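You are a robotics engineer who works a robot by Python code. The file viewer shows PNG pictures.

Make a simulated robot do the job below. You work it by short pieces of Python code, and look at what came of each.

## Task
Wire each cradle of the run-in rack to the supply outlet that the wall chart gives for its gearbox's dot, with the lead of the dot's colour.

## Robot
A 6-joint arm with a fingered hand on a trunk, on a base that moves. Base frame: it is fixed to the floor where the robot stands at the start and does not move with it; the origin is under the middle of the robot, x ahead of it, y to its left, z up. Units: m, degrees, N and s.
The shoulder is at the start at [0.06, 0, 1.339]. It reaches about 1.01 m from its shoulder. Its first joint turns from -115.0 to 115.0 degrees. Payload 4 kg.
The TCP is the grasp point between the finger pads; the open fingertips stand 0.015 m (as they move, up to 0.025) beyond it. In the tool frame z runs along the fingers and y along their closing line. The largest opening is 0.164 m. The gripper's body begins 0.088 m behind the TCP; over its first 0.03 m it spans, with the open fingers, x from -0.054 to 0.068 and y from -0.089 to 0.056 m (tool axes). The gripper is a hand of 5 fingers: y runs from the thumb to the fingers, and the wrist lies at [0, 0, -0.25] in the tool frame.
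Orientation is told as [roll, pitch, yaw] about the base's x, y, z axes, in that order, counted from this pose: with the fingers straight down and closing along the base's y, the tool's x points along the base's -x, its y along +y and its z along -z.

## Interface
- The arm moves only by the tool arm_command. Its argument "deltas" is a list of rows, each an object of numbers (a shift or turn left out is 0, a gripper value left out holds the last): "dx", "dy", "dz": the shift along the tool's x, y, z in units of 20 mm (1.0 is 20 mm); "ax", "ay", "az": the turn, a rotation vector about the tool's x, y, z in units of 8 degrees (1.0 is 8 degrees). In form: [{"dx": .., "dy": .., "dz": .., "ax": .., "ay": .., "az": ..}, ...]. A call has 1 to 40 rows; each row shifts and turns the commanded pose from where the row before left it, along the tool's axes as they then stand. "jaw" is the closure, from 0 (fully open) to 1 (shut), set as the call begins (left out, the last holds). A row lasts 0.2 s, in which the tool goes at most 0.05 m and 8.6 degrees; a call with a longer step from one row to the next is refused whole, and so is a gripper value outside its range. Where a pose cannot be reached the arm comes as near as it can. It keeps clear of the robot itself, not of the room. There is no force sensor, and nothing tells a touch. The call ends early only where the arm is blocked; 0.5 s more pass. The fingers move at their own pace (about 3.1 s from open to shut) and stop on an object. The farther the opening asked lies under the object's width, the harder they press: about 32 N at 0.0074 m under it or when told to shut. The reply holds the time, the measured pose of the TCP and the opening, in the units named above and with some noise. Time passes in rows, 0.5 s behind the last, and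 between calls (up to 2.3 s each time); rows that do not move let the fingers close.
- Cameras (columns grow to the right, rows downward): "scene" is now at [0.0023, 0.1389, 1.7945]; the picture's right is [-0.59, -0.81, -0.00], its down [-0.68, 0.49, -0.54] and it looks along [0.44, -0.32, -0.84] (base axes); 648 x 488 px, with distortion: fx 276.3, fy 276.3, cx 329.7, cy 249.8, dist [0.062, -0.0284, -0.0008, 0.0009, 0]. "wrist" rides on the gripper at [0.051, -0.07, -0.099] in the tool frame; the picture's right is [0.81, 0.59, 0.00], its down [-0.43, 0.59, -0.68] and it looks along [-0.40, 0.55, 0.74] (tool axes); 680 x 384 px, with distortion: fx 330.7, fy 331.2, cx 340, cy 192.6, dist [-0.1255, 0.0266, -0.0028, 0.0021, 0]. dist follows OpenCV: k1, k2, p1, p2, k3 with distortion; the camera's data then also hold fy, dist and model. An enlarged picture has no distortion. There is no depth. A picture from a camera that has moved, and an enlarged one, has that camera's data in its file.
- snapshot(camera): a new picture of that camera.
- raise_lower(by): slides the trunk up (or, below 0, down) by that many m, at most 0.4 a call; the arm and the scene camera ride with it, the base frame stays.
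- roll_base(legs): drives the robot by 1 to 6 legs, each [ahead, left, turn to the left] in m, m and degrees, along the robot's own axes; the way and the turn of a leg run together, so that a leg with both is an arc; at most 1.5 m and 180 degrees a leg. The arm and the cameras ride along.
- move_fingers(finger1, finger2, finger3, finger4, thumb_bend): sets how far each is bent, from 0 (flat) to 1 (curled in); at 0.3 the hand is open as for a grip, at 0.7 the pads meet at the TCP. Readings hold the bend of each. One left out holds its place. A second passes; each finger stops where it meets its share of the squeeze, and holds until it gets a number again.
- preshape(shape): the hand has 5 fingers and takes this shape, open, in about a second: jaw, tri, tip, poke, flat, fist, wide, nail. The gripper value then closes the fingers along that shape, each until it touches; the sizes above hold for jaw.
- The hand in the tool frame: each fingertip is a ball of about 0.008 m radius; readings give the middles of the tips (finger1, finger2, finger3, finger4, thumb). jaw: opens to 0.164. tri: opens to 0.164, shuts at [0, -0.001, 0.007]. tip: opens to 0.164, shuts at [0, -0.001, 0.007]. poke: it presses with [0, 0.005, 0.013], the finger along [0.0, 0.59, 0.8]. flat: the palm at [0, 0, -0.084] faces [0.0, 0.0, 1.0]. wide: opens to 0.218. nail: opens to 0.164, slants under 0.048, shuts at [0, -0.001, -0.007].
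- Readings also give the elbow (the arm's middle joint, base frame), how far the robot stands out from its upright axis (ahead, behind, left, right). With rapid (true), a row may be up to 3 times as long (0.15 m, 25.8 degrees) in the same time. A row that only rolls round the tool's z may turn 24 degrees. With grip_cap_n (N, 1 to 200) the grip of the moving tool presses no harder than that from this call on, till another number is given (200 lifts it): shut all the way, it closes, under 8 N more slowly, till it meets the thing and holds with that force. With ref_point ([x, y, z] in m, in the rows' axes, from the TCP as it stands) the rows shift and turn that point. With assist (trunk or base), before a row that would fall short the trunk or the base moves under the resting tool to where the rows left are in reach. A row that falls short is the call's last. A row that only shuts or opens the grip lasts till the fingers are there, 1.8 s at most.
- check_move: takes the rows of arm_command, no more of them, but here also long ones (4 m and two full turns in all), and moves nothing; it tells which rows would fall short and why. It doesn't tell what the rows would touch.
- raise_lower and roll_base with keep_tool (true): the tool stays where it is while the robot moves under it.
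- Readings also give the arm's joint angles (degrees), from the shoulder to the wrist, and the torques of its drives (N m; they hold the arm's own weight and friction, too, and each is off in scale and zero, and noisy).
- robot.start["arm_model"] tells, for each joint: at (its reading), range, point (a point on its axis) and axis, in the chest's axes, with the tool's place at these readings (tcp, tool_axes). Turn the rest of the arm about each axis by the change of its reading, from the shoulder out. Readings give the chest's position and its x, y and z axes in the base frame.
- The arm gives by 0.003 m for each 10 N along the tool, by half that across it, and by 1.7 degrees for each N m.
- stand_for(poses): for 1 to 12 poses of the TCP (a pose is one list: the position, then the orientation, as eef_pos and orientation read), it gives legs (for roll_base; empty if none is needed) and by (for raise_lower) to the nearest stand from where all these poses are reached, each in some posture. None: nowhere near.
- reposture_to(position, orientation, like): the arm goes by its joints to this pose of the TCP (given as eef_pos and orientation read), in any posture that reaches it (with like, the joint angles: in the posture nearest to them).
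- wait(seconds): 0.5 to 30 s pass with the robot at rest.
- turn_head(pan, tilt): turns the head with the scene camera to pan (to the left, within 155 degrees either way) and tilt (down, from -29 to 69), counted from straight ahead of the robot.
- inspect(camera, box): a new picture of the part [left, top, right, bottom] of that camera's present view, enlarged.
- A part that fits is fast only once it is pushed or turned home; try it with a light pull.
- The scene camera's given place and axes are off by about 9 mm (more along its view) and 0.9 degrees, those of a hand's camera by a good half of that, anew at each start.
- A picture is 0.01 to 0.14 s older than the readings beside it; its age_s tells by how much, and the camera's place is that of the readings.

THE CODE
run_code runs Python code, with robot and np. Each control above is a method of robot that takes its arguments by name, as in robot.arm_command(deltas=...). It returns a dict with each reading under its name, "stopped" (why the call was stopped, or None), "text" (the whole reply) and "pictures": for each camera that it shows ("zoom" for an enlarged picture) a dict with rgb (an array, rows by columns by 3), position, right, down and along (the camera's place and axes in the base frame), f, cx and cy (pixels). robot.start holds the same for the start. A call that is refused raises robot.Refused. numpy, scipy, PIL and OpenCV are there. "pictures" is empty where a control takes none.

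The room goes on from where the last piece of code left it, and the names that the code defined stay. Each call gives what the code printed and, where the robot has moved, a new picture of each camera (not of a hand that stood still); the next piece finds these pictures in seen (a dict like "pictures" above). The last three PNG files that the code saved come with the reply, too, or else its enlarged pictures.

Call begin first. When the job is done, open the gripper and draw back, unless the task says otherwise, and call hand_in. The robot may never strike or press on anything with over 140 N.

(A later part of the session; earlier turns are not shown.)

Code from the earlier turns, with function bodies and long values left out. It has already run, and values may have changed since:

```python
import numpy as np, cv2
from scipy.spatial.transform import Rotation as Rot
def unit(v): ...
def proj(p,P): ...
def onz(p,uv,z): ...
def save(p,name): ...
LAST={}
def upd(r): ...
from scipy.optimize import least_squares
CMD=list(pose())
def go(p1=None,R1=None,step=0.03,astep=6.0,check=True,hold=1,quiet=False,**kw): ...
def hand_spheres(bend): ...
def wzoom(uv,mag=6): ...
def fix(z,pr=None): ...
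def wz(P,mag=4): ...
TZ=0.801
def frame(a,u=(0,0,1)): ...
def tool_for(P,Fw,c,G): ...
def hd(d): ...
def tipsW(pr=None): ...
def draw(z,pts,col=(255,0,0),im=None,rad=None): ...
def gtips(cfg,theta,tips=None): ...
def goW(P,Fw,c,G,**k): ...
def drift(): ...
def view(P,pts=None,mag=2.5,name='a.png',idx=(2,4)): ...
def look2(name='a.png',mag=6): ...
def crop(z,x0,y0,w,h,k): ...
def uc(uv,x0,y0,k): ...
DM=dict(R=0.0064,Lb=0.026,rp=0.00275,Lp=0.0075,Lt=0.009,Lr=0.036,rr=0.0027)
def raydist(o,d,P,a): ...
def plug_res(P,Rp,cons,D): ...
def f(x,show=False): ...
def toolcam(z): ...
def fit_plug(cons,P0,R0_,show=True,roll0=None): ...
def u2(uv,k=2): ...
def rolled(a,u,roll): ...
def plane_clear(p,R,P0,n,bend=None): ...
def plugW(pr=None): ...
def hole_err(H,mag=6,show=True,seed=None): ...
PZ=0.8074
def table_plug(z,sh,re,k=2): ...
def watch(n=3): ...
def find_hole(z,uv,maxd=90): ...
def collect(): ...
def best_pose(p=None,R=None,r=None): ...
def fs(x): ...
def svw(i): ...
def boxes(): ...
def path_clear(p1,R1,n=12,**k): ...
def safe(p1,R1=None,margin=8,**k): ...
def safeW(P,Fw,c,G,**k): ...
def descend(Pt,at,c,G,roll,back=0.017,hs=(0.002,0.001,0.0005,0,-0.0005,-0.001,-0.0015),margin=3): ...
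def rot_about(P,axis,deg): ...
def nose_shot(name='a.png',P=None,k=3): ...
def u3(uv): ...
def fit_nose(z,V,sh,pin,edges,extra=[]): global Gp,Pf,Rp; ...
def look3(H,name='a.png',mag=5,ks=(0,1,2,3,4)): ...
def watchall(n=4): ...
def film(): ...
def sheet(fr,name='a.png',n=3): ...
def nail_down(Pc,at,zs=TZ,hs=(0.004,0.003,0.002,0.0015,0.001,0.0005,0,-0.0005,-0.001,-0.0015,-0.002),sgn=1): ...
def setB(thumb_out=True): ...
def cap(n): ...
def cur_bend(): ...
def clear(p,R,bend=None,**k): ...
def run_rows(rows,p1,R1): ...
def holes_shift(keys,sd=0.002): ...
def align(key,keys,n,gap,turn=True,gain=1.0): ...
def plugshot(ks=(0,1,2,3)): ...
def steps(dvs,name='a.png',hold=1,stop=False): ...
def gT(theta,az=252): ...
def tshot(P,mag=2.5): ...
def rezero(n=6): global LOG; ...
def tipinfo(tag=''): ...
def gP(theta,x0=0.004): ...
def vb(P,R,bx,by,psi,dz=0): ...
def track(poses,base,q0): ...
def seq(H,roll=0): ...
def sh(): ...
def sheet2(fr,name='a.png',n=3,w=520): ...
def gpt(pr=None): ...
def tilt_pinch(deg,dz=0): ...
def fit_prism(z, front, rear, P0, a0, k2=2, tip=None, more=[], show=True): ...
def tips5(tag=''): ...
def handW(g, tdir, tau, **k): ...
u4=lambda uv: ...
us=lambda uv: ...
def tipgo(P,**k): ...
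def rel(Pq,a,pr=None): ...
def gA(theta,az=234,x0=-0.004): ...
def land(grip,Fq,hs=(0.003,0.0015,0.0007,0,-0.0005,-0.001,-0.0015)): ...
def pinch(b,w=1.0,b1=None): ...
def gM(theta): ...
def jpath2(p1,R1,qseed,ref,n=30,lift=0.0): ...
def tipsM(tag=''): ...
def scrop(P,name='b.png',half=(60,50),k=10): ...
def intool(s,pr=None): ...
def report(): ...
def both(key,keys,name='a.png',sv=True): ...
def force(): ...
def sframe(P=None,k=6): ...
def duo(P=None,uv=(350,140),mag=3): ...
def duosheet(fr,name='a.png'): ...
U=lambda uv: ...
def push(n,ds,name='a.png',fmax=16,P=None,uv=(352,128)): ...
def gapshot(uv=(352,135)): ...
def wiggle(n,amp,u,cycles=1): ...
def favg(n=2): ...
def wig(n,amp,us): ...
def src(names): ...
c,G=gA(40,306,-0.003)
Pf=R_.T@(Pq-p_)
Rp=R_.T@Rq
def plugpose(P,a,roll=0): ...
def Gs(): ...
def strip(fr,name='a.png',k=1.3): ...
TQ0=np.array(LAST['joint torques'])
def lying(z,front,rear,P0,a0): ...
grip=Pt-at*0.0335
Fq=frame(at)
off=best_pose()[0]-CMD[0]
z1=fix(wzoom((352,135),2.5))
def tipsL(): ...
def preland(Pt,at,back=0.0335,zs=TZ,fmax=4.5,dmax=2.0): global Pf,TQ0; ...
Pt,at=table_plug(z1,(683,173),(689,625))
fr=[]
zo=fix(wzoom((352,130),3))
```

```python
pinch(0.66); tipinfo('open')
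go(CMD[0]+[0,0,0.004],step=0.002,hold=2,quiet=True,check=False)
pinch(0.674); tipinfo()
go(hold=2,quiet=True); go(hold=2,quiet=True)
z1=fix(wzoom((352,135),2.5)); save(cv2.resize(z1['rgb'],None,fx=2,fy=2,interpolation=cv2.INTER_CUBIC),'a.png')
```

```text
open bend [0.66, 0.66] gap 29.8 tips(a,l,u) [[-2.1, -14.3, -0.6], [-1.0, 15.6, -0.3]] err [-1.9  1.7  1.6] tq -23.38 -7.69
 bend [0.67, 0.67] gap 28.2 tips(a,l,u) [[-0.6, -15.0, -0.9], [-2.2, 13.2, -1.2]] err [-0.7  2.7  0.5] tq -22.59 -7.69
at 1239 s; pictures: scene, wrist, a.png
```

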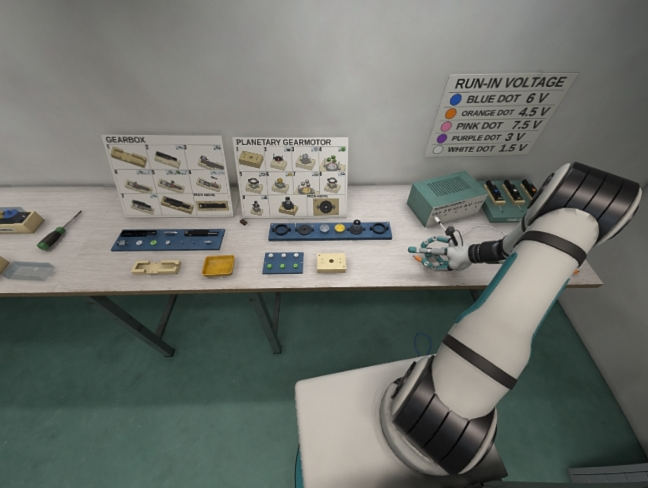

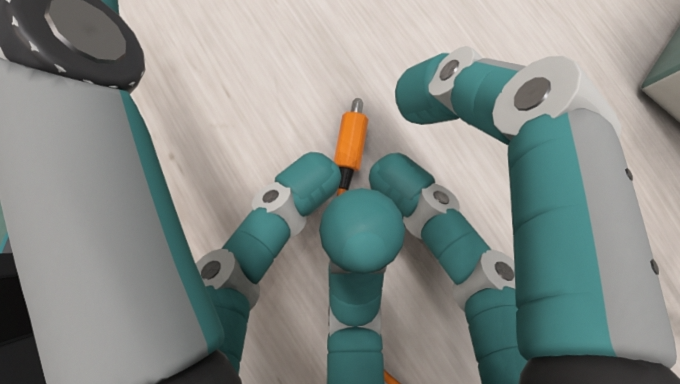

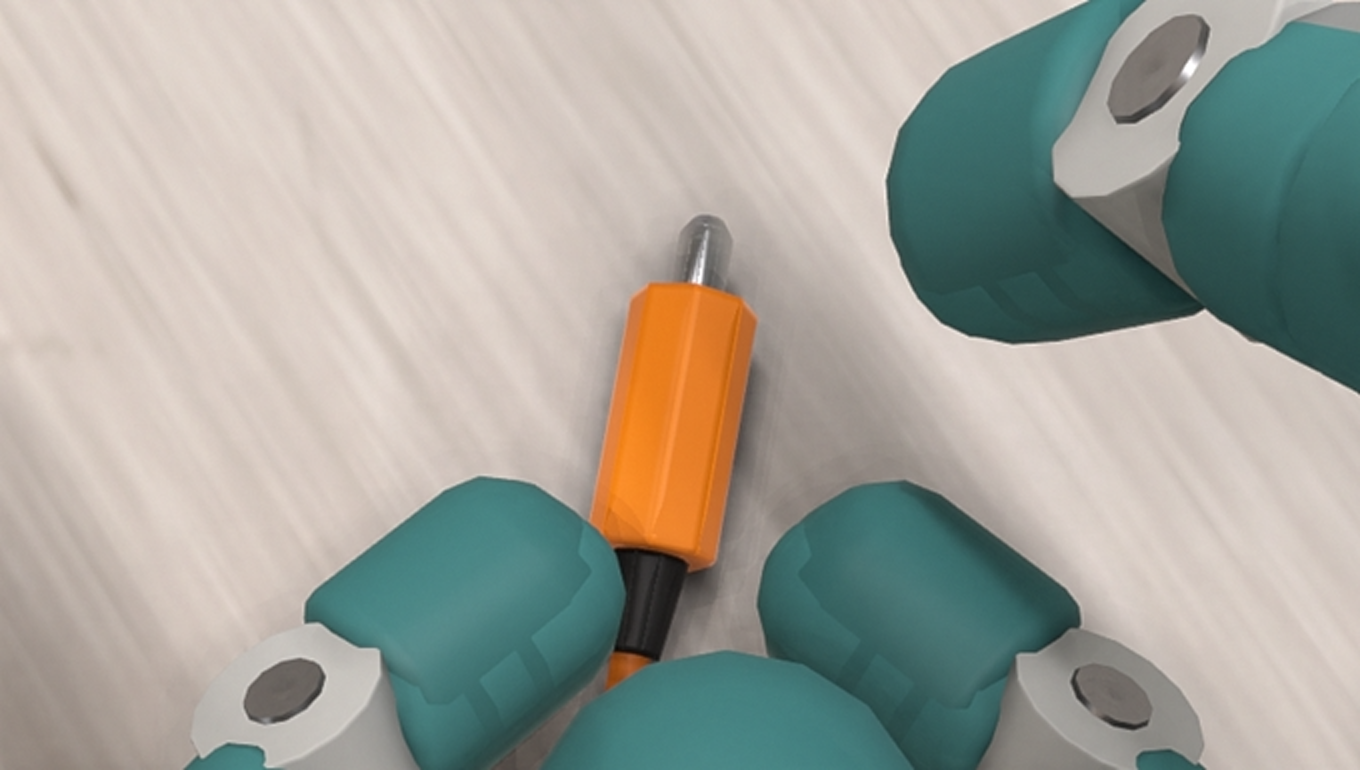

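```python
Pt,at=table_plug(z1,(706,235),(633,662))
grip=Pt-at*0.0335; grip[2]=TZ+0.010; off=best_pose()[0]-CMD[0]; off[2]=0
safeW(grip+[0,0,0.010]-off,frame(at),c,G,step=0.004,astep=3,hold=3,margin=3); go(hold=2,quiet=True); go(hold=2,quiet=True)
preland(Pt,at,back=0.033,fmax=2.5)
rel(Pt,at); fr=[Gs()]
pinch(0.687); tipinfo('0.687'); fr.append(Gs()); print(tipsW()[[1,3],2]-TZ,force())
pinch(0.696); tipinfo('0.696'); fr.append(Gs()); print(tipsW()[[1,3],2]-TZ,force())
strip(fr)
```

```text
front [0.5155 0.0016 0.8074] heading 38.3 len 44.2008648830617 (43.7)
t 1240.7 err mm [-0.8  1.2  1.4] deg [-0.18  0.16  0.34] q [51.2, 49.2, 0.0, 105.8, 70.6, 54.1, -4.6] chest [-0.0346, 0.247, 1.141]
-1 du [0. 0.] z tips [9.1 8.8] F [ 0.2  0.5 -0.5]
-2 du [-0.2  0. ] z tips [8.4 8.2] F [ 0.4  0.1 -0.9]
-3 du [ 0.7 -0.4] z tips [8.6 7.3] F [-0.   0.2 -4.6]
   f1 along -10.6 left/up [-20.8  28.1] perp 35.0 z 0.8355
   f2 along -33.3 left/up [-12.2   2.2] perp 12.4 z 0.8096
   f3 along -58.4 left/up [ 1.5 54.8] perp 54.8 z 0.8622
   f4 along -33.5 left/up [13.4  0.9] perp 13.5 z 0.8083
   th along 18.0 left/up [68.7 85.4] perp 109.6 z 0.8928
0.687 bend [0.68, 0.68] gap 23.0 tips(a,l,u) [[-0.4, -11.7, -1.0], [-1.6, 11.3, -0.9]] err [-1.   0.5  3.9] tq -20.8 -5.73
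[0.0079 0.0079] [-0.3361  0.3793 -4.0702]
0.696 bend [0.69, 0.69] gap 20.6 tips(a,l,u) [[-1.3, -10.0, -0.3], [-0.4, 10.6, -0.6]] err [-1.   2.1  2.2] tq -22.03 -6.41
[0.0086 0.0082] [ 0.0946 -0.8499 -3.7767]
at 1255 s; pictures: scene, wrist, a.png
```

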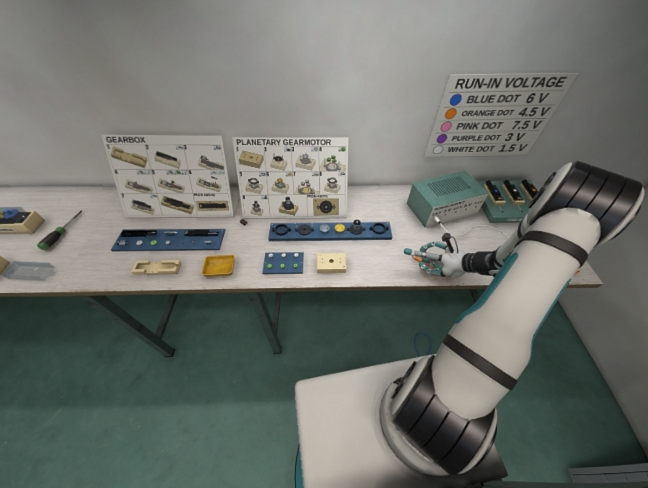

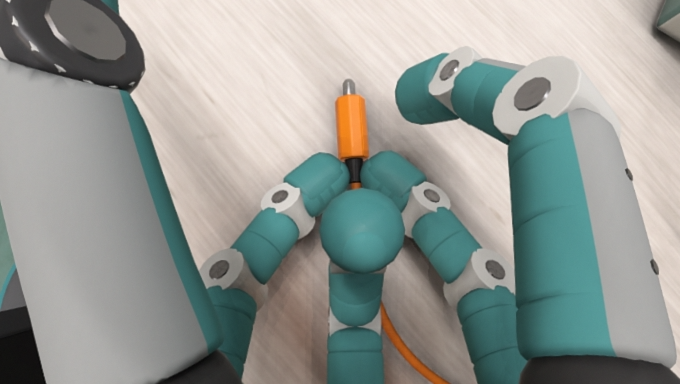

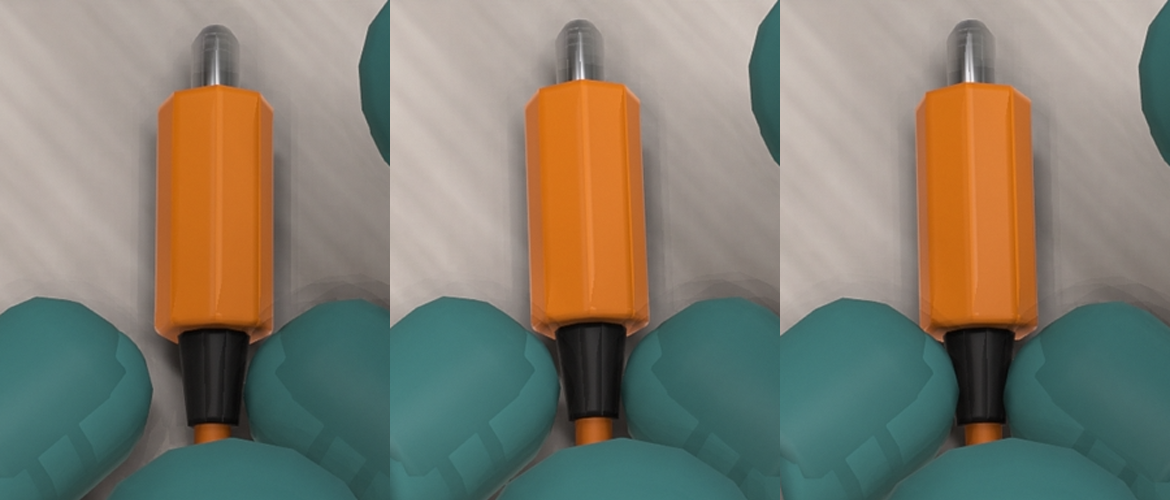

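```python
pinch(0.701); tipinfo('0.701'); fr=[Gs()]
for d in (0.002,0.002,0.002,0.003,0.004):
    go(CMD[0]+[0,0,d],step=0.002,hold=2,quiet=True,check=False); tipinfo(d); fr.append(Gs())
    L=tipsL()
    if np.linalg.norm((L[0]-L[1])[[0,2]])>4: print('shear'); break
strip(fr,k=0.85)
```

```text
0.701 bend [0.7, 0.69] gap 18.1 tips(a,l,u) [[0.3, -8.3, -0.1], [-0.0, 9.8, 0.7]] err [-0.9  1.6  2.2] tq -21.57 -5.87
0.002 bend [0.7, 0.68] gap 18.0 tips(a,l,u) [[-0.2, -7.9, -1.0], [0.5, 10.1, -0.6]] err [-1.6  1.3  0.9] tq -22.49 -6.57
0.002 bend [0.7, 0.68] gap 16.6 tips(a,l,u) [[-1.1, -7.2, -1.9], [-0.4, 9.4, -1.9]] err [-0.4  1.8  0.9] tq -22.13 -7.48
0.002 bend [0.7, 0.68] gap 16.7 tips(a,l,u) [[-1.5, -7.6, -0.3], [-0.3, 9.1, -2.7]] err [-0.5  0.5  1.9] tq -22.7 -6.87
0.003 bend [0.7, 0.68] gap 16.7 tips(a,l,u) [[-1.5, -7.6, -0.3], [-0.3, 9.1, -2.7]] err [-1.7 -0.7  2.4] tq -22.27 -7.89
0.004 bend [0.7, 0.7] gap 14.7 tips(a,l,u) [[0.9, -7.0, 1.1], [0.0, 7.7, 1.3]] err [-0.3 -0.1  0.7] tq -22.43 -7.52
at 1262 s; pictures: scene, wrist, a.png
```

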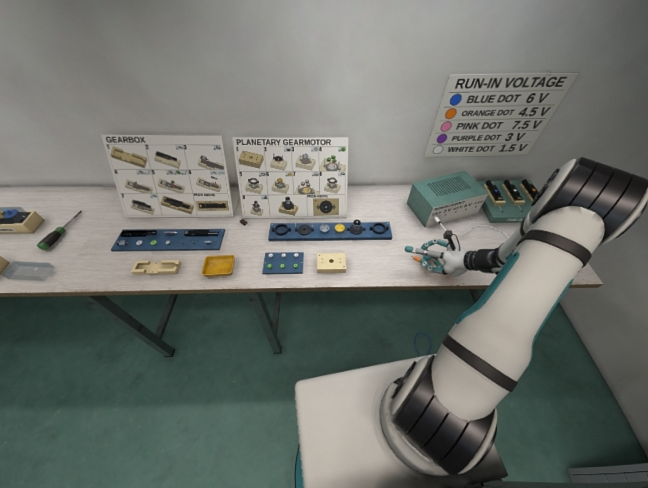

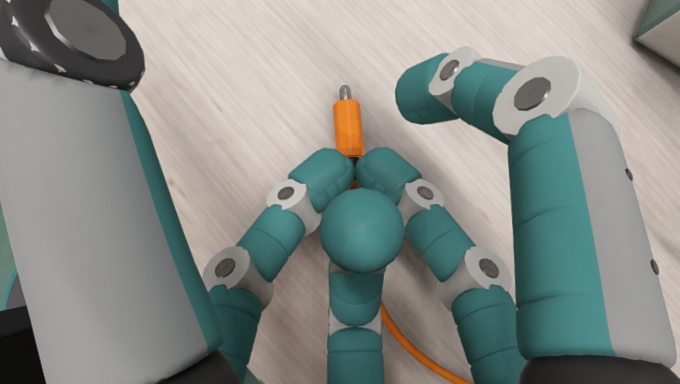

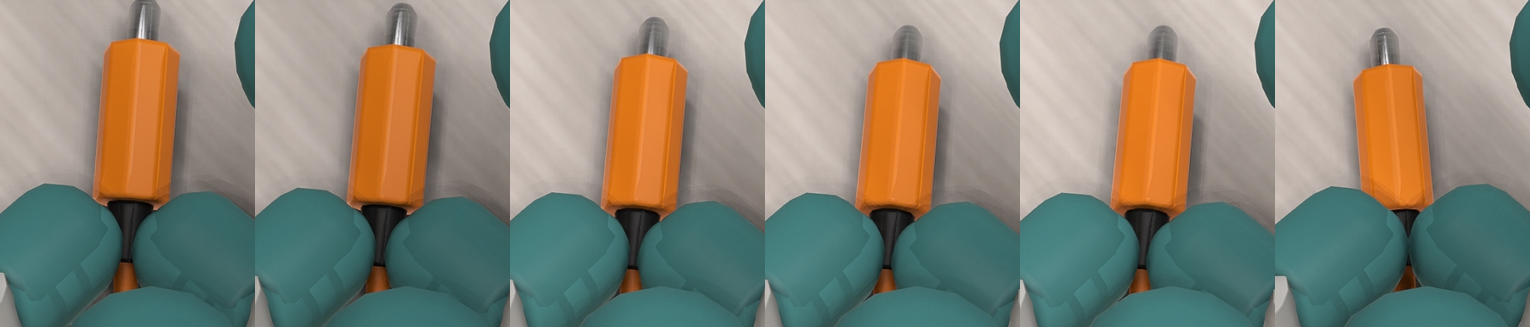

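```python
def omask(im,col='o'):
    f=im.astype(float)
    if col=='o': return np.clip(((f[...,0]-f[...,2])/(f[...,0]+1)-0.25)/0.4,0,1)
    if col=='b': return np.clip(((f[...,2]-f[...,0])/(f[...,2]+1)-0.1)/0.4,0,1)*(f[...,2]>f[...,1]*1.15)
def widths(im,col='o'):
    m=omask(im,col); w=m.sum(1); rows=np.where(w>50)[0]; y0=rows[0]
    return y0,[(round(w[y0+a:y0+a+10].mean(),1),round((m[y0+a:y0+a+10]*np.arange(m.shape[1])).sum()/m[y0+a:y0+a+10].sum(),1)) for a in (25,70,115)]
for f in fr: print(widths(f))
print('first hold',widths(zo['rgb'][:,190:490]))
save(np.vstack([np.hstack([cv2.resize(x[150:384],None,fx=1.6,fy=1.6,interpolation=cv2.INTER_CUBIC) for x in fr[i:i+3]]) for i in (0,3)]),'a.png')
```

```text
(np.int64(48), [(np.float64(88.1), np.float64(165.9)), (np.float64(88.7), np.float64(162.6)), (np.float64(89.0), np.float64(159.4))])
(np.int64(56), [(np.float64(87.5), np.float64(166.9)), (np.float64(88.1), np.float64(162.9)), (np.float64(88.5), np.float64(159.0))])
(np.int64(67), [(np.float64(85.4), np.float64(164.5)), (np.float64(86.3), np.float64(160.6)), (np.float64(87.0), np.float64(156.6))])
(np.int64(73), [(np.float64(84.7), np.float64(162.9)), (np.float64(86.0), np.float64(159.1)), (np.float64(87.1), np.float64(155.1))])
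(np.int64(73), [(np.float64(84.7), np.float64(163.1)), (np.float64(85.9), np.float64(159.1)), (np.float64(87.1), np.float64(155.1))])
(np.int64(79), [(np.float64(81.0), np.float64(133.2)), (np.float64(81.9), np.float64(137.2)), (np.float64(82.7), np.float64(141.1))])
first hold (np.int64(141), [(np.float64(80.1), np.float64(159.6)), (np.float64(81.0), np.float64(151.7)), (np.float64(72.2), np.float64(148.2))])
at 1262 s; pictures: a.png
```

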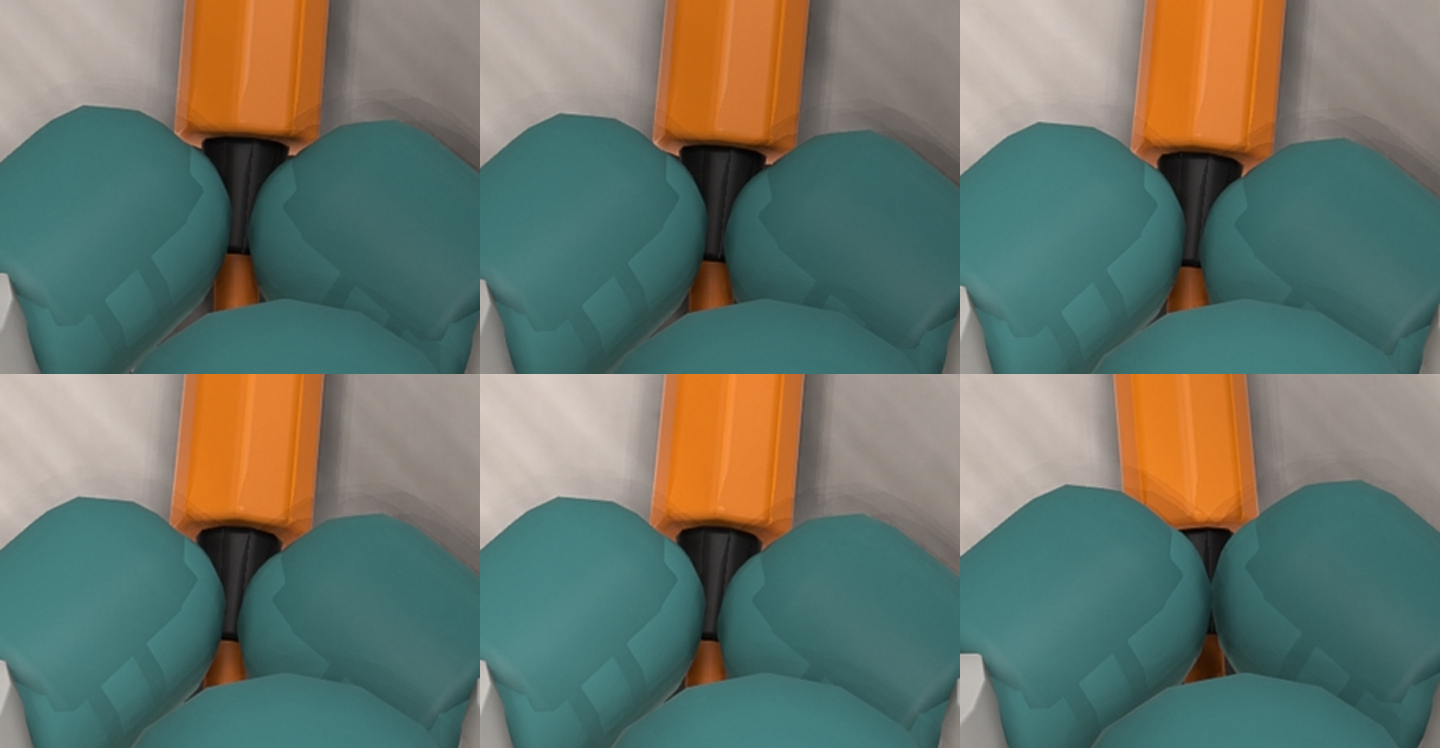

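```python
FR3=fr
im=np.hstack([cv2.resize(fr[i][20:330,60:260],None,fx=3,fy=3,interpolation=cv2.INTER_CUBIC) for i in (0,4)])
save(im,'a.png')
S_,N_=hand_spheres(cur_bend())
for s_,n_ in zip(S_,N_):
    if n_.startswith('f3'): print(n_,((s_[:3]-c)@G*1000).round(1),s_[3])
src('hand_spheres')
```

```text
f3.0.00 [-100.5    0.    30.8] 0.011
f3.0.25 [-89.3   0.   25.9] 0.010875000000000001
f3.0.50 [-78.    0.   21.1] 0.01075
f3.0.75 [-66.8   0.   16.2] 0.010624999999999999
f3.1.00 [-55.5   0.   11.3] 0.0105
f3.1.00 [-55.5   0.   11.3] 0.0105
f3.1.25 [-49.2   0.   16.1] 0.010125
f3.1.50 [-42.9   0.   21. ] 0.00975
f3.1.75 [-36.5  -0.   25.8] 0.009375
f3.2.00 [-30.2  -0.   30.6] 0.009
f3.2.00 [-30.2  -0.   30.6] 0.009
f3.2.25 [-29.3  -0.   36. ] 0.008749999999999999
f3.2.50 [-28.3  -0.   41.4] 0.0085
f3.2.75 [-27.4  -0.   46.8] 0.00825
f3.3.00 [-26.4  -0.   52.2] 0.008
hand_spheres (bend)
at 1262 s; pictures: a.png
```

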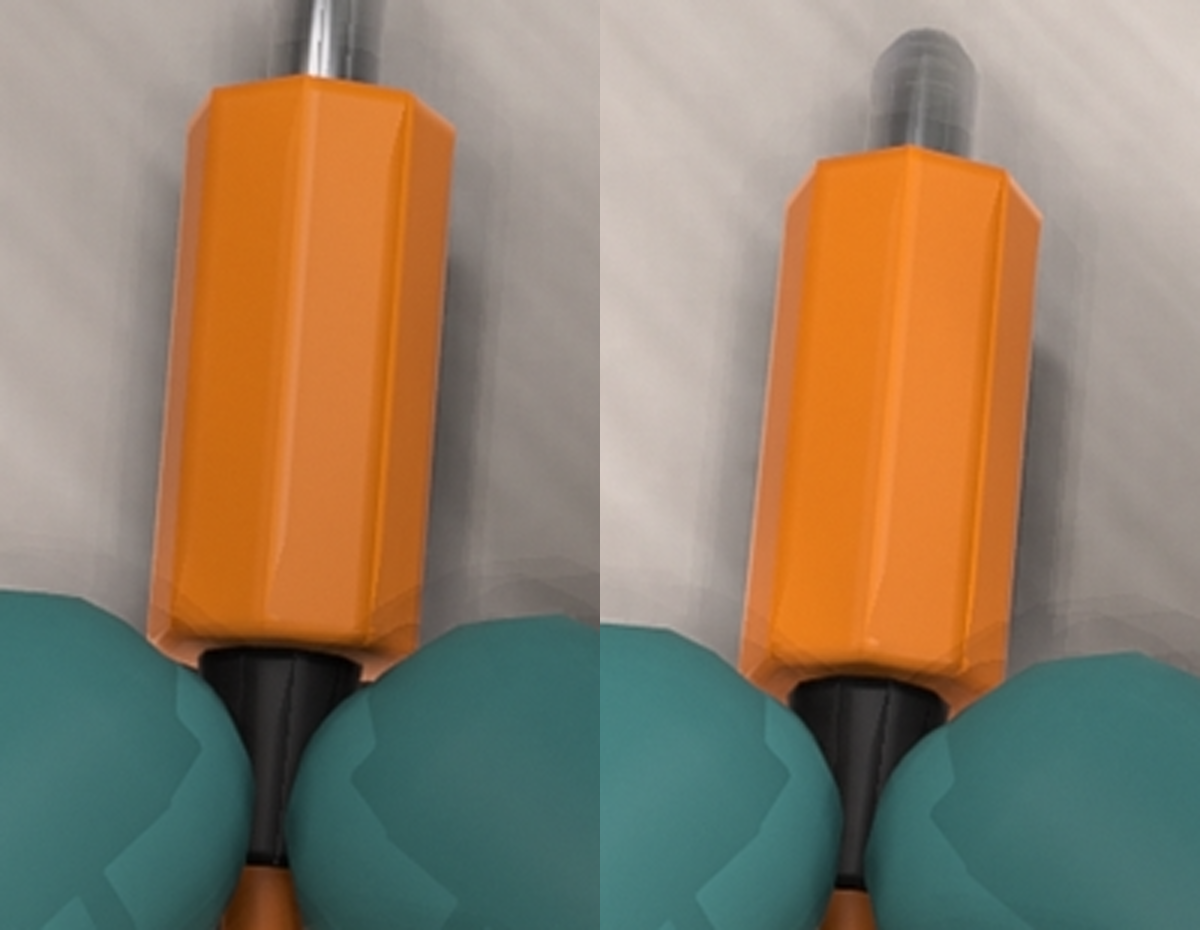

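```python
from scipy.spatial import ConvexHull
def body_contour(im,col,seed):
    m=omask(im,col); b=(m>0.5).astype(np.uint8)
    b=cv2.morphologyEx(b,cv2.MORPH_CLOSE,np.ones((5,5),np.uint8))
    o=cv2.morphologyEx(b,cv2.MORPH_OPEN,cv2.getStructuringElement(cv2.MORPH_ELLIPSE,(27,27)))
    n,lab,st,ce=cv2.connectedComponentsWithStats(o); i=1+np.argmin(np.linalg.norm(ce[1:]-seed,axis=1))
    n2,lab2=cv2.connectedComponents(b); b2=(lab2==lab2[int(ce[i][1]),int(ce[i][0])]).astype(np.uint8)
    cs=max(cv2.findContours(b2,cv2.RETR_EXTERNAL,cv2.CHAIN_APPROX_NONE)[0],key=len)[:,0].astype(float)
    f=im.astype(float); dark=((f.max(2)<75)|((f[...,1]>f[...,0]+15)&(f[...,1]>f[...,2]-8))).astype(np.uint8)
    dark=cv2.dilate(dark,np.ones((9,9),np.uint8)); ok=dark[cs[:,1].astype(int),cs[:,0].astype(int)]==0
    return cs[ok],ce[i]
def sil_res(z,P,Rw,pts):
    k=np.radians(45*np.arange(8)); ring=np.c_[np.zeros(8),np.cos(k),np.sin(k)]*DM['R']
    V=np.vstack([ring,ring-[DM['Lb'],0,0]])@Rw.T+P; D=V-z['position']
    uv=np.c_[D@z['right'],D@z['down']]/(D@z['along'])[:,None]*z['f']+[z['cx'],z['cy']]
    E=ConvexHull(uv).equations; return (pts@E[:,:2].T+E[:,2]).max(1)+0.5
def auto_lying(P0,a0,col='o',zs=TZ,mag=3,name=None):
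    z=wz(P0-a0*0.013,mag); pts,ce=body_contour(z['rgb'],col,proj(z,P0-a0*0.013))
    M=onz(z,ce,zs+0.0064); h0=np.degrees(np.arctan2(a0[1],a0[0])); best=None
    def mk(x): a=hd(x[2]); return np.array([x[0],x[1],zs+0.0064])+a*0.013,rolled(a,[0,0,1],x[3])
    for r0 in (0,15,30):
        s=least_squares(lambda x:sil_res(z,*mk(x),pts),[M[0],M[1],h0,r0],x_scale=[.001,.001,3,10],loss='soft_l1')
        if best is None or s.cost<best.cost: best=s
    P,Rw=mk(best.x); print('lying',P.round(4),'head',best.x[2].round(1),'rms',np.sqrt(np.mean(best.fun**2)).round(2),len(pts))
    if name:
        im=draw(z,[P+Rw[:,0]*0.009,P-Rw[:,0]*0.036]); 
        for q in pts.astype(int): im[q[1],q[0]]=(0,255,0)
        save(cv2.resize(im,None,fx=2,fy=2),name)
    return P,Rw[:,0]
pinch(0.674); go(hold=2,quiet=True); go(hold=2,quiet=True)
Pt,at=auto_lying(Pt,at,name='a.png')
```

```text
lying [0.5158 0.0052 0.8074] head 43.4 rms 0.58 392
at 1266 s; pictures: scene, wrist, a.png
```

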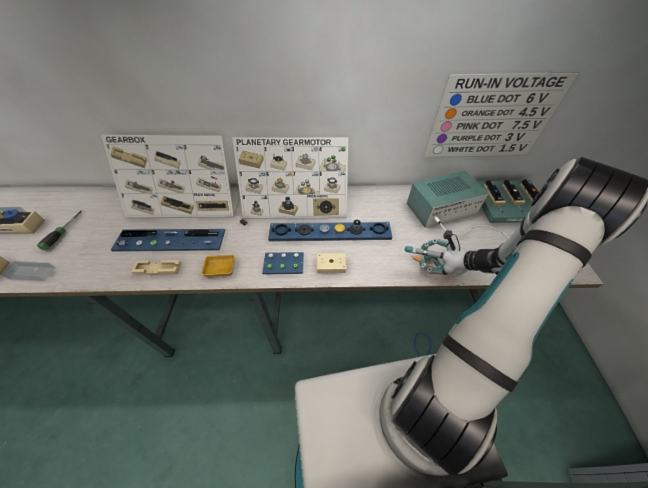

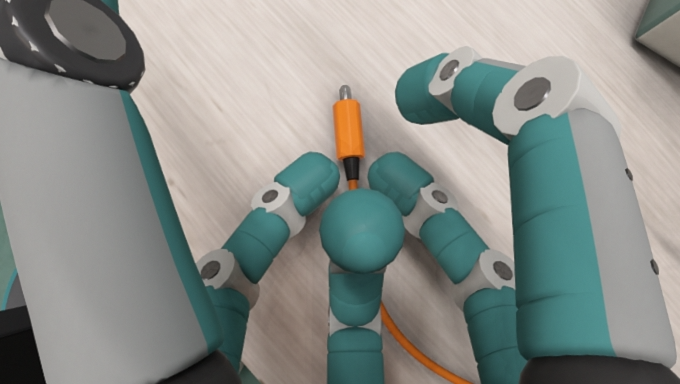

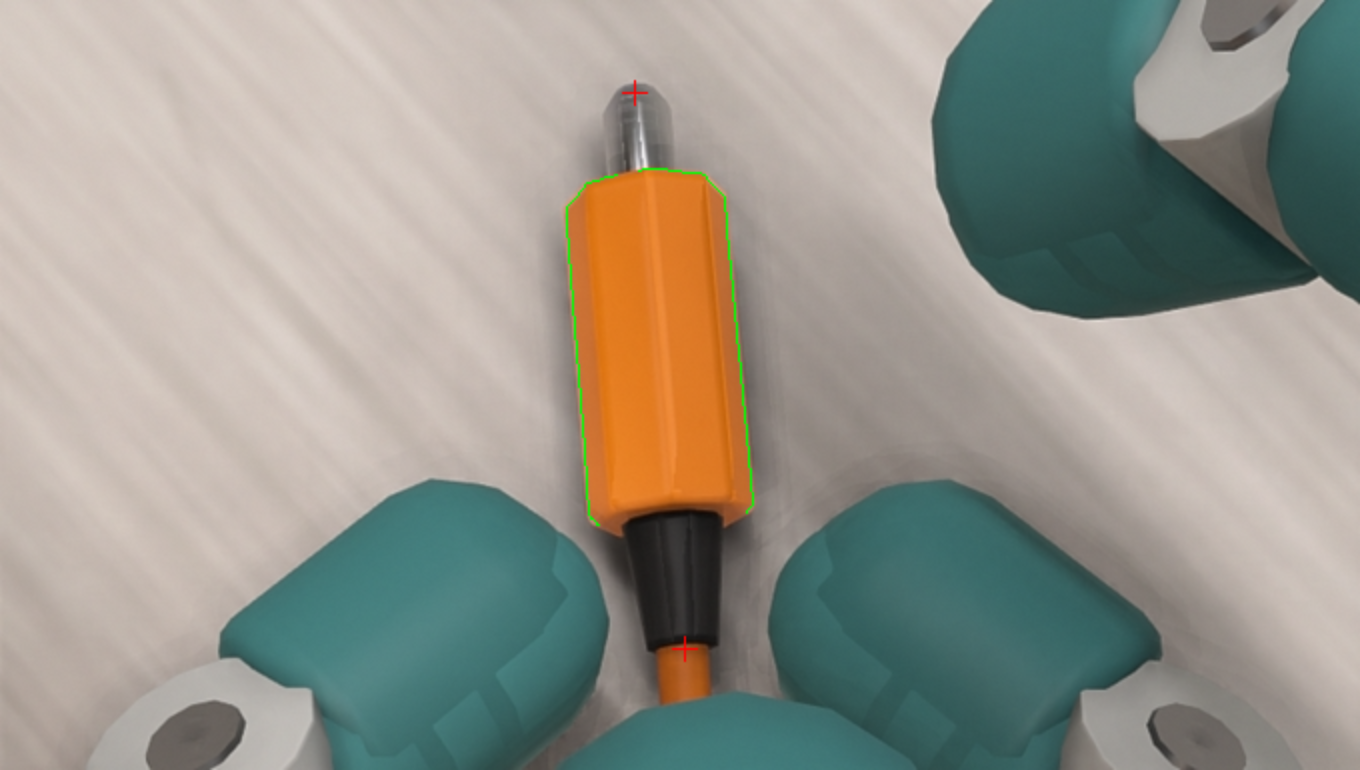

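```python
def auto_held(col='o',P0=None,R0=None,show=True,uv=(352,135),z=None,setp=True):
    global Pf,Rp
    z=intool(fix(wzoom(uv,3))) if z is None else z
    P0=c+G[:,0]*0.033 if P0 is None else P0; R0=G if R0 is None else frame(R0[:,0],G[:,2])
    pts,ce=body_contour(z['rgb'],col,proj(z,P0-R0[:,0]*0.013)); best=None
    def mk(x): return P0+x[:3]*1e-3,R0@Rot.from_rotvec([0,x[3],x[4]]).as_matrix()@Rot.from_rotvec([x[5],0,0]).as_matrix()
    for r0 in (0,0.26,0.52):
        s=least_squares(lambda x:sil_res(z,*mk(x),pts)-0.5+SOFS,[0,0,0,0,0,r0],x_scale=[1,1,1,.05,.05,.1],loss='soft_l1')
        if best is None or s.cost<best.cost: best=s
    P,Rw=mk(best.x); a=Rw[:,0]; T=np.array(LAST['fingertips'])[[1,3]]; v=(T-P)@frame(a,G[:,2])*1000
    if show: print('  held: front',((P-c)@G*1000).round(1),'theta',np.degrees(np.arccos(a[2])).round(1),'yaw',np.degrees(np.arcsin(a@G[:,1])).round(1),'tips',v.round(1).tolist(),'bend',[LAST['bend'][i] for i in (1,3)],'rms',np.sqrt(np.mean(best.fun**2)).round(2))
    if setp: Pf,Rp=P,Rw
    z['crop']=z['rgb'][:,190:490]; return z,P,Rw
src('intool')
grip=Pt-at*0.0335; grip[2]=TZ+0.010; off=best_pose()[0]-CMD[0]; off[2]=0
safeW(grip+[0,0,0.008]-off,frame(at),c,G,step=0.004,astep=3,hold=3,margin=3); go(hold=2,quiet=True); go(hold=2,quiet=True)
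Pt,at=auto_lying(Pt,at)
preland(Pt,at,back=0.033,fmax=2.0)
for SOFS in (0.5,0.0,-0.3):
    z_,P_,R_=auto_held(); Pw,Rw=plugW(); print(SOFS,Pw,Rw[:,0])
```

```text
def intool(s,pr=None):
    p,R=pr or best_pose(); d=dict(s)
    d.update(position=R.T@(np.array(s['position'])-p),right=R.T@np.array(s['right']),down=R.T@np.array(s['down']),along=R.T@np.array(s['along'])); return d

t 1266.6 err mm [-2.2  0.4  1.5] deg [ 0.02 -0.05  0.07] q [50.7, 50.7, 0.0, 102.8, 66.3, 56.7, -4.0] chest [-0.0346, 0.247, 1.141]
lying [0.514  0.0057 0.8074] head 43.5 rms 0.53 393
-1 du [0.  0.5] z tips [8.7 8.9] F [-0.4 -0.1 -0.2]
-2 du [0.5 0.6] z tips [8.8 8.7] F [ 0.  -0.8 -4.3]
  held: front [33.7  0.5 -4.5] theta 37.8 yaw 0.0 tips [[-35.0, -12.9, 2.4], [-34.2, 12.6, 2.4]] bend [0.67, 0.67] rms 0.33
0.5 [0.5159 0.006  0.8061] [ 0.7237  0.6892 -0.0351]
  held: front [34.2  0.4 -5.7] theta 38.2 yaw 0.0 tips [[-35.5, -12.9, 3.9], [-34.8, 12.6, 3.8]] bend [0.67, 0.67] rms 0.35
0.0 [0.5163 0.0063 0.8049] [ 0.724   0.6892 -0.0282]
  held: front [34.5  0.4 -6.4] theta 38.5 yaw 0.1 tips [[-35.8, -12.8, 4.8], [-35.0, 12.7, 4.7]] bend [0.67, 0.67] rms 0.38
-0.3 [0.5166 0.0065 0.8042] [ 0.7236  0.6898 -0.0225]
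at 1274 s; pictures: scene, wrist, 2392_zoom.png, 2393_zoom.png, 2394_zoom.png
```

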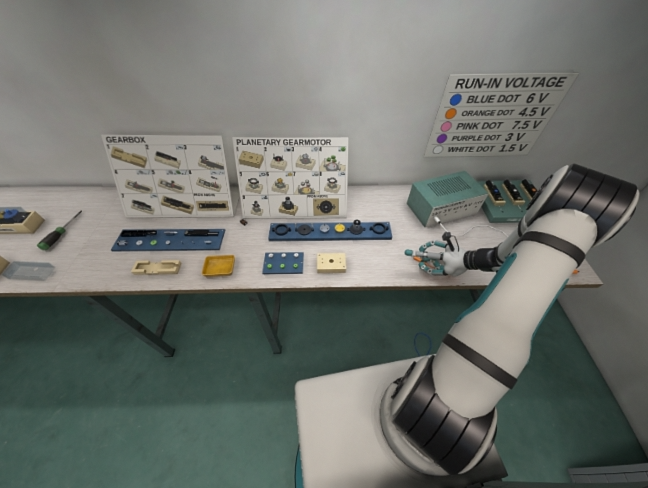

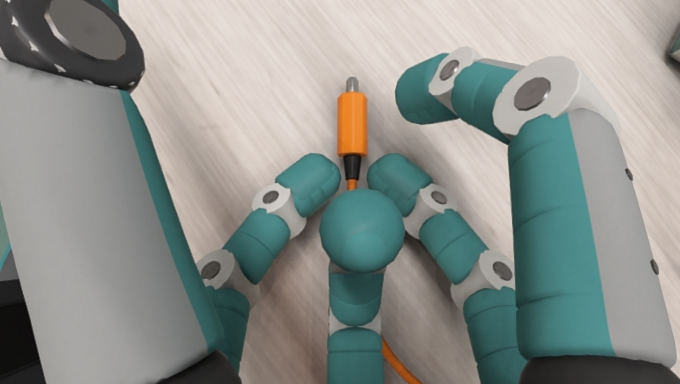

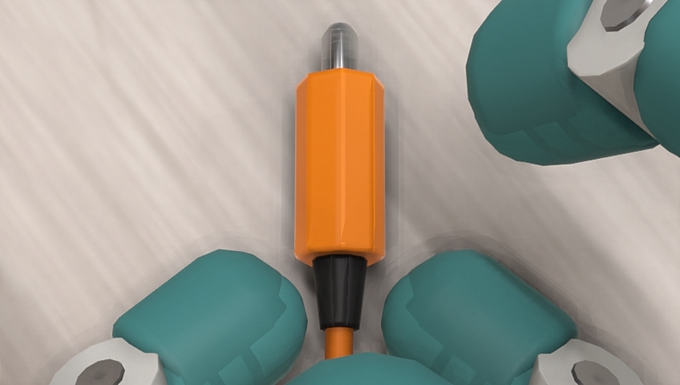

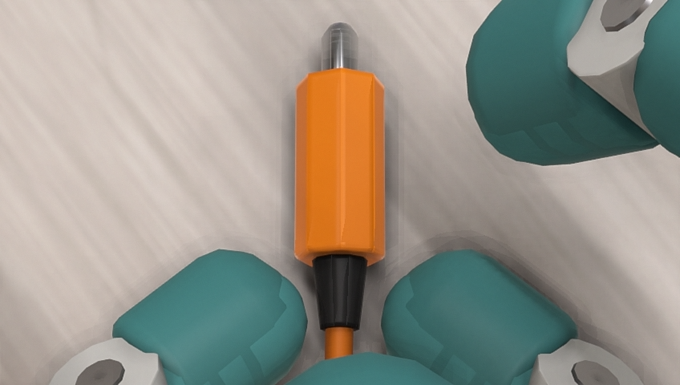

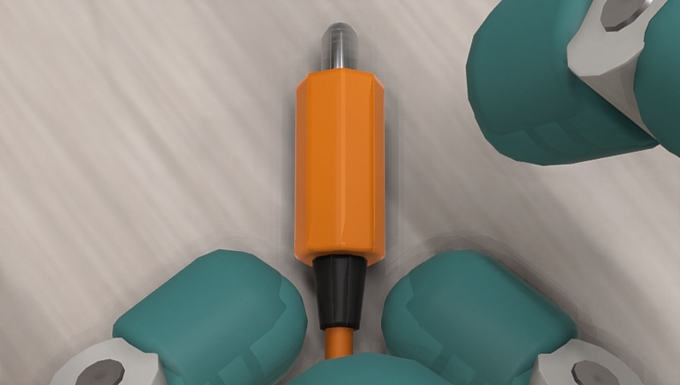

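```python
SOFS=0.7
pinch(0.688); fr=[auto_held()[0]['crop']]
pinch(0.696); fr.append(auto_held()[0]['crop'])
for d in (0.0015,0.0015,0.002,0.002,0.003,0.003,0,0,0,0):
    go(CMD[0]+[0,0,d],step=0.002,hold=2,quiet=True,check=False); print(d,end=''); fr.append(auto_held()[0]['crop'])
sheet2(fr,n=6,w=250)
```

```text
held: front [34.1  0.5 -3.7] theta 37.9 yaw 0.3 tips [[-34.5, -12.0, 1.2], [-34.2, 10.9, 2.9]] bend [0.68, 0.68] rms 0.3
  held: front [33.7  0.2 -1.6] theta 40.6 yaw 2.4 tips [[-35.6, -8.8, 1.1], [-33.6, 10.1, 1.9]] bend [0.69, 0.7] rms 0.38
0.0015  held: front [34.5  3.6 -4.6] theta 37.9 yaw 4.1 tips [[-36.1, -10.4, 3.0], [-33.9, 10.2, 3.2]] bend [0.7, 0.68] rms 0.34
0.0015  held: front [35.4  3.6 -5.9] theta 37.4 yaw 5.2 tips [[-37.4, -9.9, 4.2], [-34.9, 9.5, 3.3]] bend [0.69, 0.69] rms 0.34
0.002  held: front [35.2  4.6 -8.5] theta 37.8 yaw 5.3 tips [[-37.4, -10.9, 7.1], [-34.9, 8.6, 6.1]] bend [0.69, 0.69] rms 0.32
0.002  held: front [ 35.1   4.2 -10.9] theta 37.3 yaw 5.3 tips [[-37.4, -10.5, 9.2], [-34.9, 9.0, 8.3]] bend [0.69, 0.69] rms 0.31
0.003  held: front [ 35.7   4.1 -13.7] theta 37.7 yaw 5.3 tips [[-38.1, -10.4, 12.3], [-35.6, 9.1, 11.3]] bend [0.69, 0.69] rms 0.34
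0.003  held: front [30.8  4.  -4.5] theta 45.5 yaw 5.7 tips [[-32.2, -10.5, 7.7], [-29.7, 9.0, 6.4]] bend [0.69, 0.69] rms 0.92
0  held: front [31.   3.9 -5.6] theta 42.2 yaw 5.6 tips [[-32.7, -10.4, 6.9], [-30.2, 9.1, 5.8]] bend [0.69, 0.69] rms 0.81
0  held: front [ 35.    3.8 -16. ] theta 37.5 yaw 5.3 tips [[-37.6, -10.1, 14.4], [-35.1, 9.4, 13.5]] bend [0.69, 0.69] rms 0.33
0  held: front [30.8  3.9 -5. ] theta 42.5 yaw 5.5 tips [[-32.4, -10.4, 6.5], [-29.9, 9.0, 5.4]] bend [0.69, 0.69] rms 0.87
0  held: front [30.9  3.9 -5.4] theta 42.4 yaw 5.6 tips [[-32.6, -10.4, 6.8], [-30.1, 9.1, 5.7]] bend [0.69, 0.69] rms 0.83
at 1287 s; pictures: scene, wrist, a.png
```

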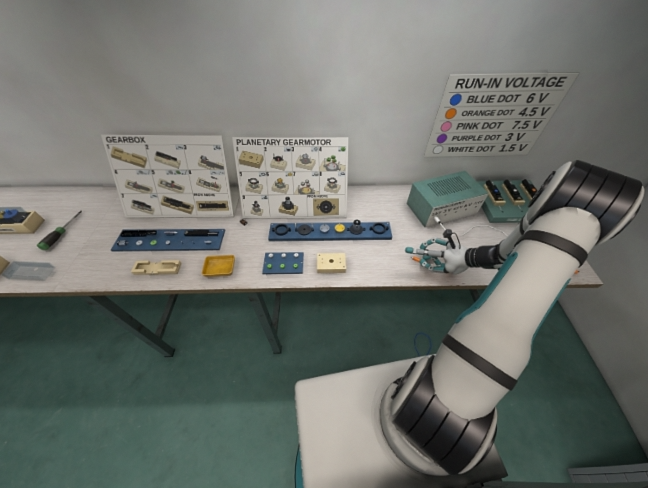

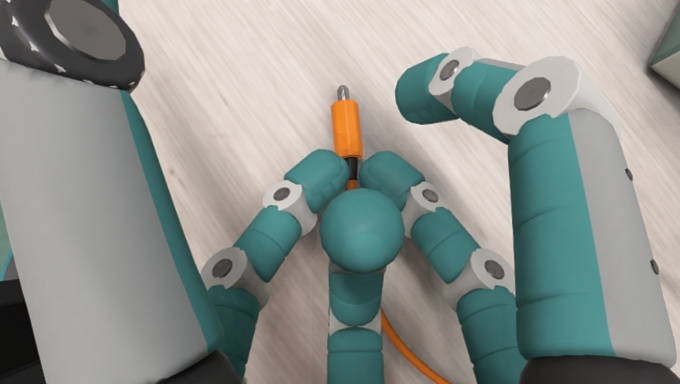

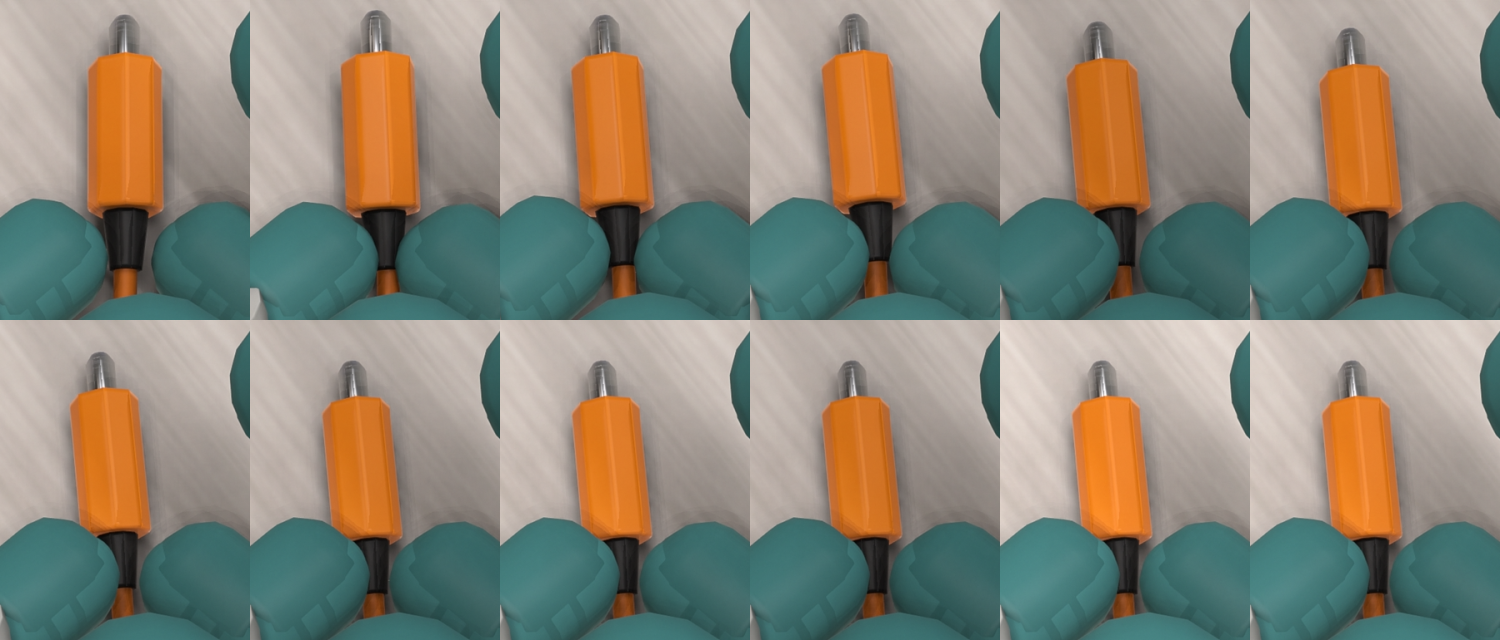

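```python
def attempt(b_land=0.684,b_hold=0.705,back=0.033,fmax=2.0,ease=0.0,col='o',lifts=(0.002,0.002,0.003,0.004,0,0,0,0,0)):
    global Pt,at
    pinch(b_land); go(hold=2,quiet=True,check=False)
    Pt,at=auto_lying(Pt,at,col)
    grip=Pt-at*0.0335; grip[2]=TZ+0.010; off=best_pose()[0]-CMD[0]; off[2]=0
    safeW(grip+[0,0,0.008]-off,frame(at),c,G,step=0.004,astep=3,hold=3,margin=3,quiet=True); go(hold=2,quiet=True); go(hold=2,quiet=True)
    Pt,at=auto_lying(Pt,at,col)
    preland(Pt,at,back=back,fmax=fmax)
    if ease: go(CMD[0]+[0,0,ease],step=0.002,hold=2,quiet=True,check=False); print('eased',favg(2).round(1))
    fr=[auto_held(col)[0]['crop']]
    pinch(b_hold,0); fr.append(auto_held(col)[0]['crop'])
    for d in lifts:
        go(CMD[0]+[0,0,d],step=0.002,hold=2,quiet=True,check=False); print(d,end=''); fr.append(auto_held(col,Pf,Rp)[0]['crop'])
    sheet2(fr,n=6,w=250)
cap(40)
attempt(ease=0.0008)
```

```text
lying [0.5143 0.0112 0.8074] head 49.0 rms 0.45 374
lying [0.5137 0.0106 0.8074] head 48.9 rms 0.47 381
-1 du [0.9 0. ] z tips [8.4 8. ] F [ 0.5  0.4 -1.1]
-2 du [ 0.9 -0.6] z tips [8.2 7.2] F [ 0.3  0.2 -2. ]
eased [ 0.5 -1.2 -3.8]
  held: front [32.9 -1.  -4.1] theta 37.5 yaw 1.4 tips [[-33.7, -9.5, 2.0], [-35.5, 11.2, 1.1]] bend [0.68, 0.7] rms 0.35
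  held: front [ 33.6 -11.8  -0.5] theta 52.1 yaw -18.8 tips [[-31.0, -8.8, 6.3], [-39.0, 8.7, 5.9]] bend [0.69, 0.69] rms 0.35
0.002  held: front [39.9 -3.7 -3.5] theta 40.3 yaw -5.5 tips [[-38.3, -7.9, 3.5], [-41.3, 7.8, 3.3]] bend [0.7, 0.7] rms 0.36
0.002  held: front [40.7 -2.5 -7.8] theta 37.7 yaw -4.9 tips [[-39.4, -8.8, 6.0], [-40.7, 7.5, 5.7]] bend [0.7, 0.7] rms 0.34
0.003  held: front [ 41.1  -2.3 -10. ] theta 38.0 yaw -4.9 tips [[-39.9, -9.1, 8.4], [-41.2, 7.2, 8.1]] bend [0.7, 0.7] rms 0.34
0.004  held: front [ 40.6  -1.7 -14.9] theta 36.9 yaw -4.9 tips [[-39.7, -9.6, 12.5], [-41.0, 6.7, 12.2]] bend [0.7, 0.7] rms 0.33
0  held: front [ 40.7  -1.7 -14.8] theta 37.5 yaw -4.9 tips [[-39.6, -9.6, 12.9], [-41.0, 6.6, 12.6]] bend [0.7, 0.7] rms 0.33
0  held: front [ 40.7  -1.7 -14.9] theta 37.5 yaw -4.9 tips [[-39.7, -9.6, 12.9], [-41.0, 6.7, 12.6]] bend [0.7, 0.7] rms 0.33
0  held: front [ 40.7  -1.7 -14.8] theta 37.6 yaw -4.9 tips [[-39.6, -9.6, 12.9], [-41.0, 6.7, 12.6]] bend [0.7, 0.7] rms 0.34
0  held: front [ 40.7  -1.7 -14.9] theta 37.5 yaw -4.9 tips [[-39.7, -9.6, 12.9], [-41.0, 6.7, 12.6]] bend [0.7, 0.7] rms 0.33
0  held: front [ 40.7  -1.7 -14.8] theta 37.6 yaw -4.9 tips [[-39.6, -9.6, 12.9], [-40.9, 6.7, 12.6]] bend [0.7, 0.7] rms 0.33
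at 1311 s; pictures: scene, wrist, a.png
```

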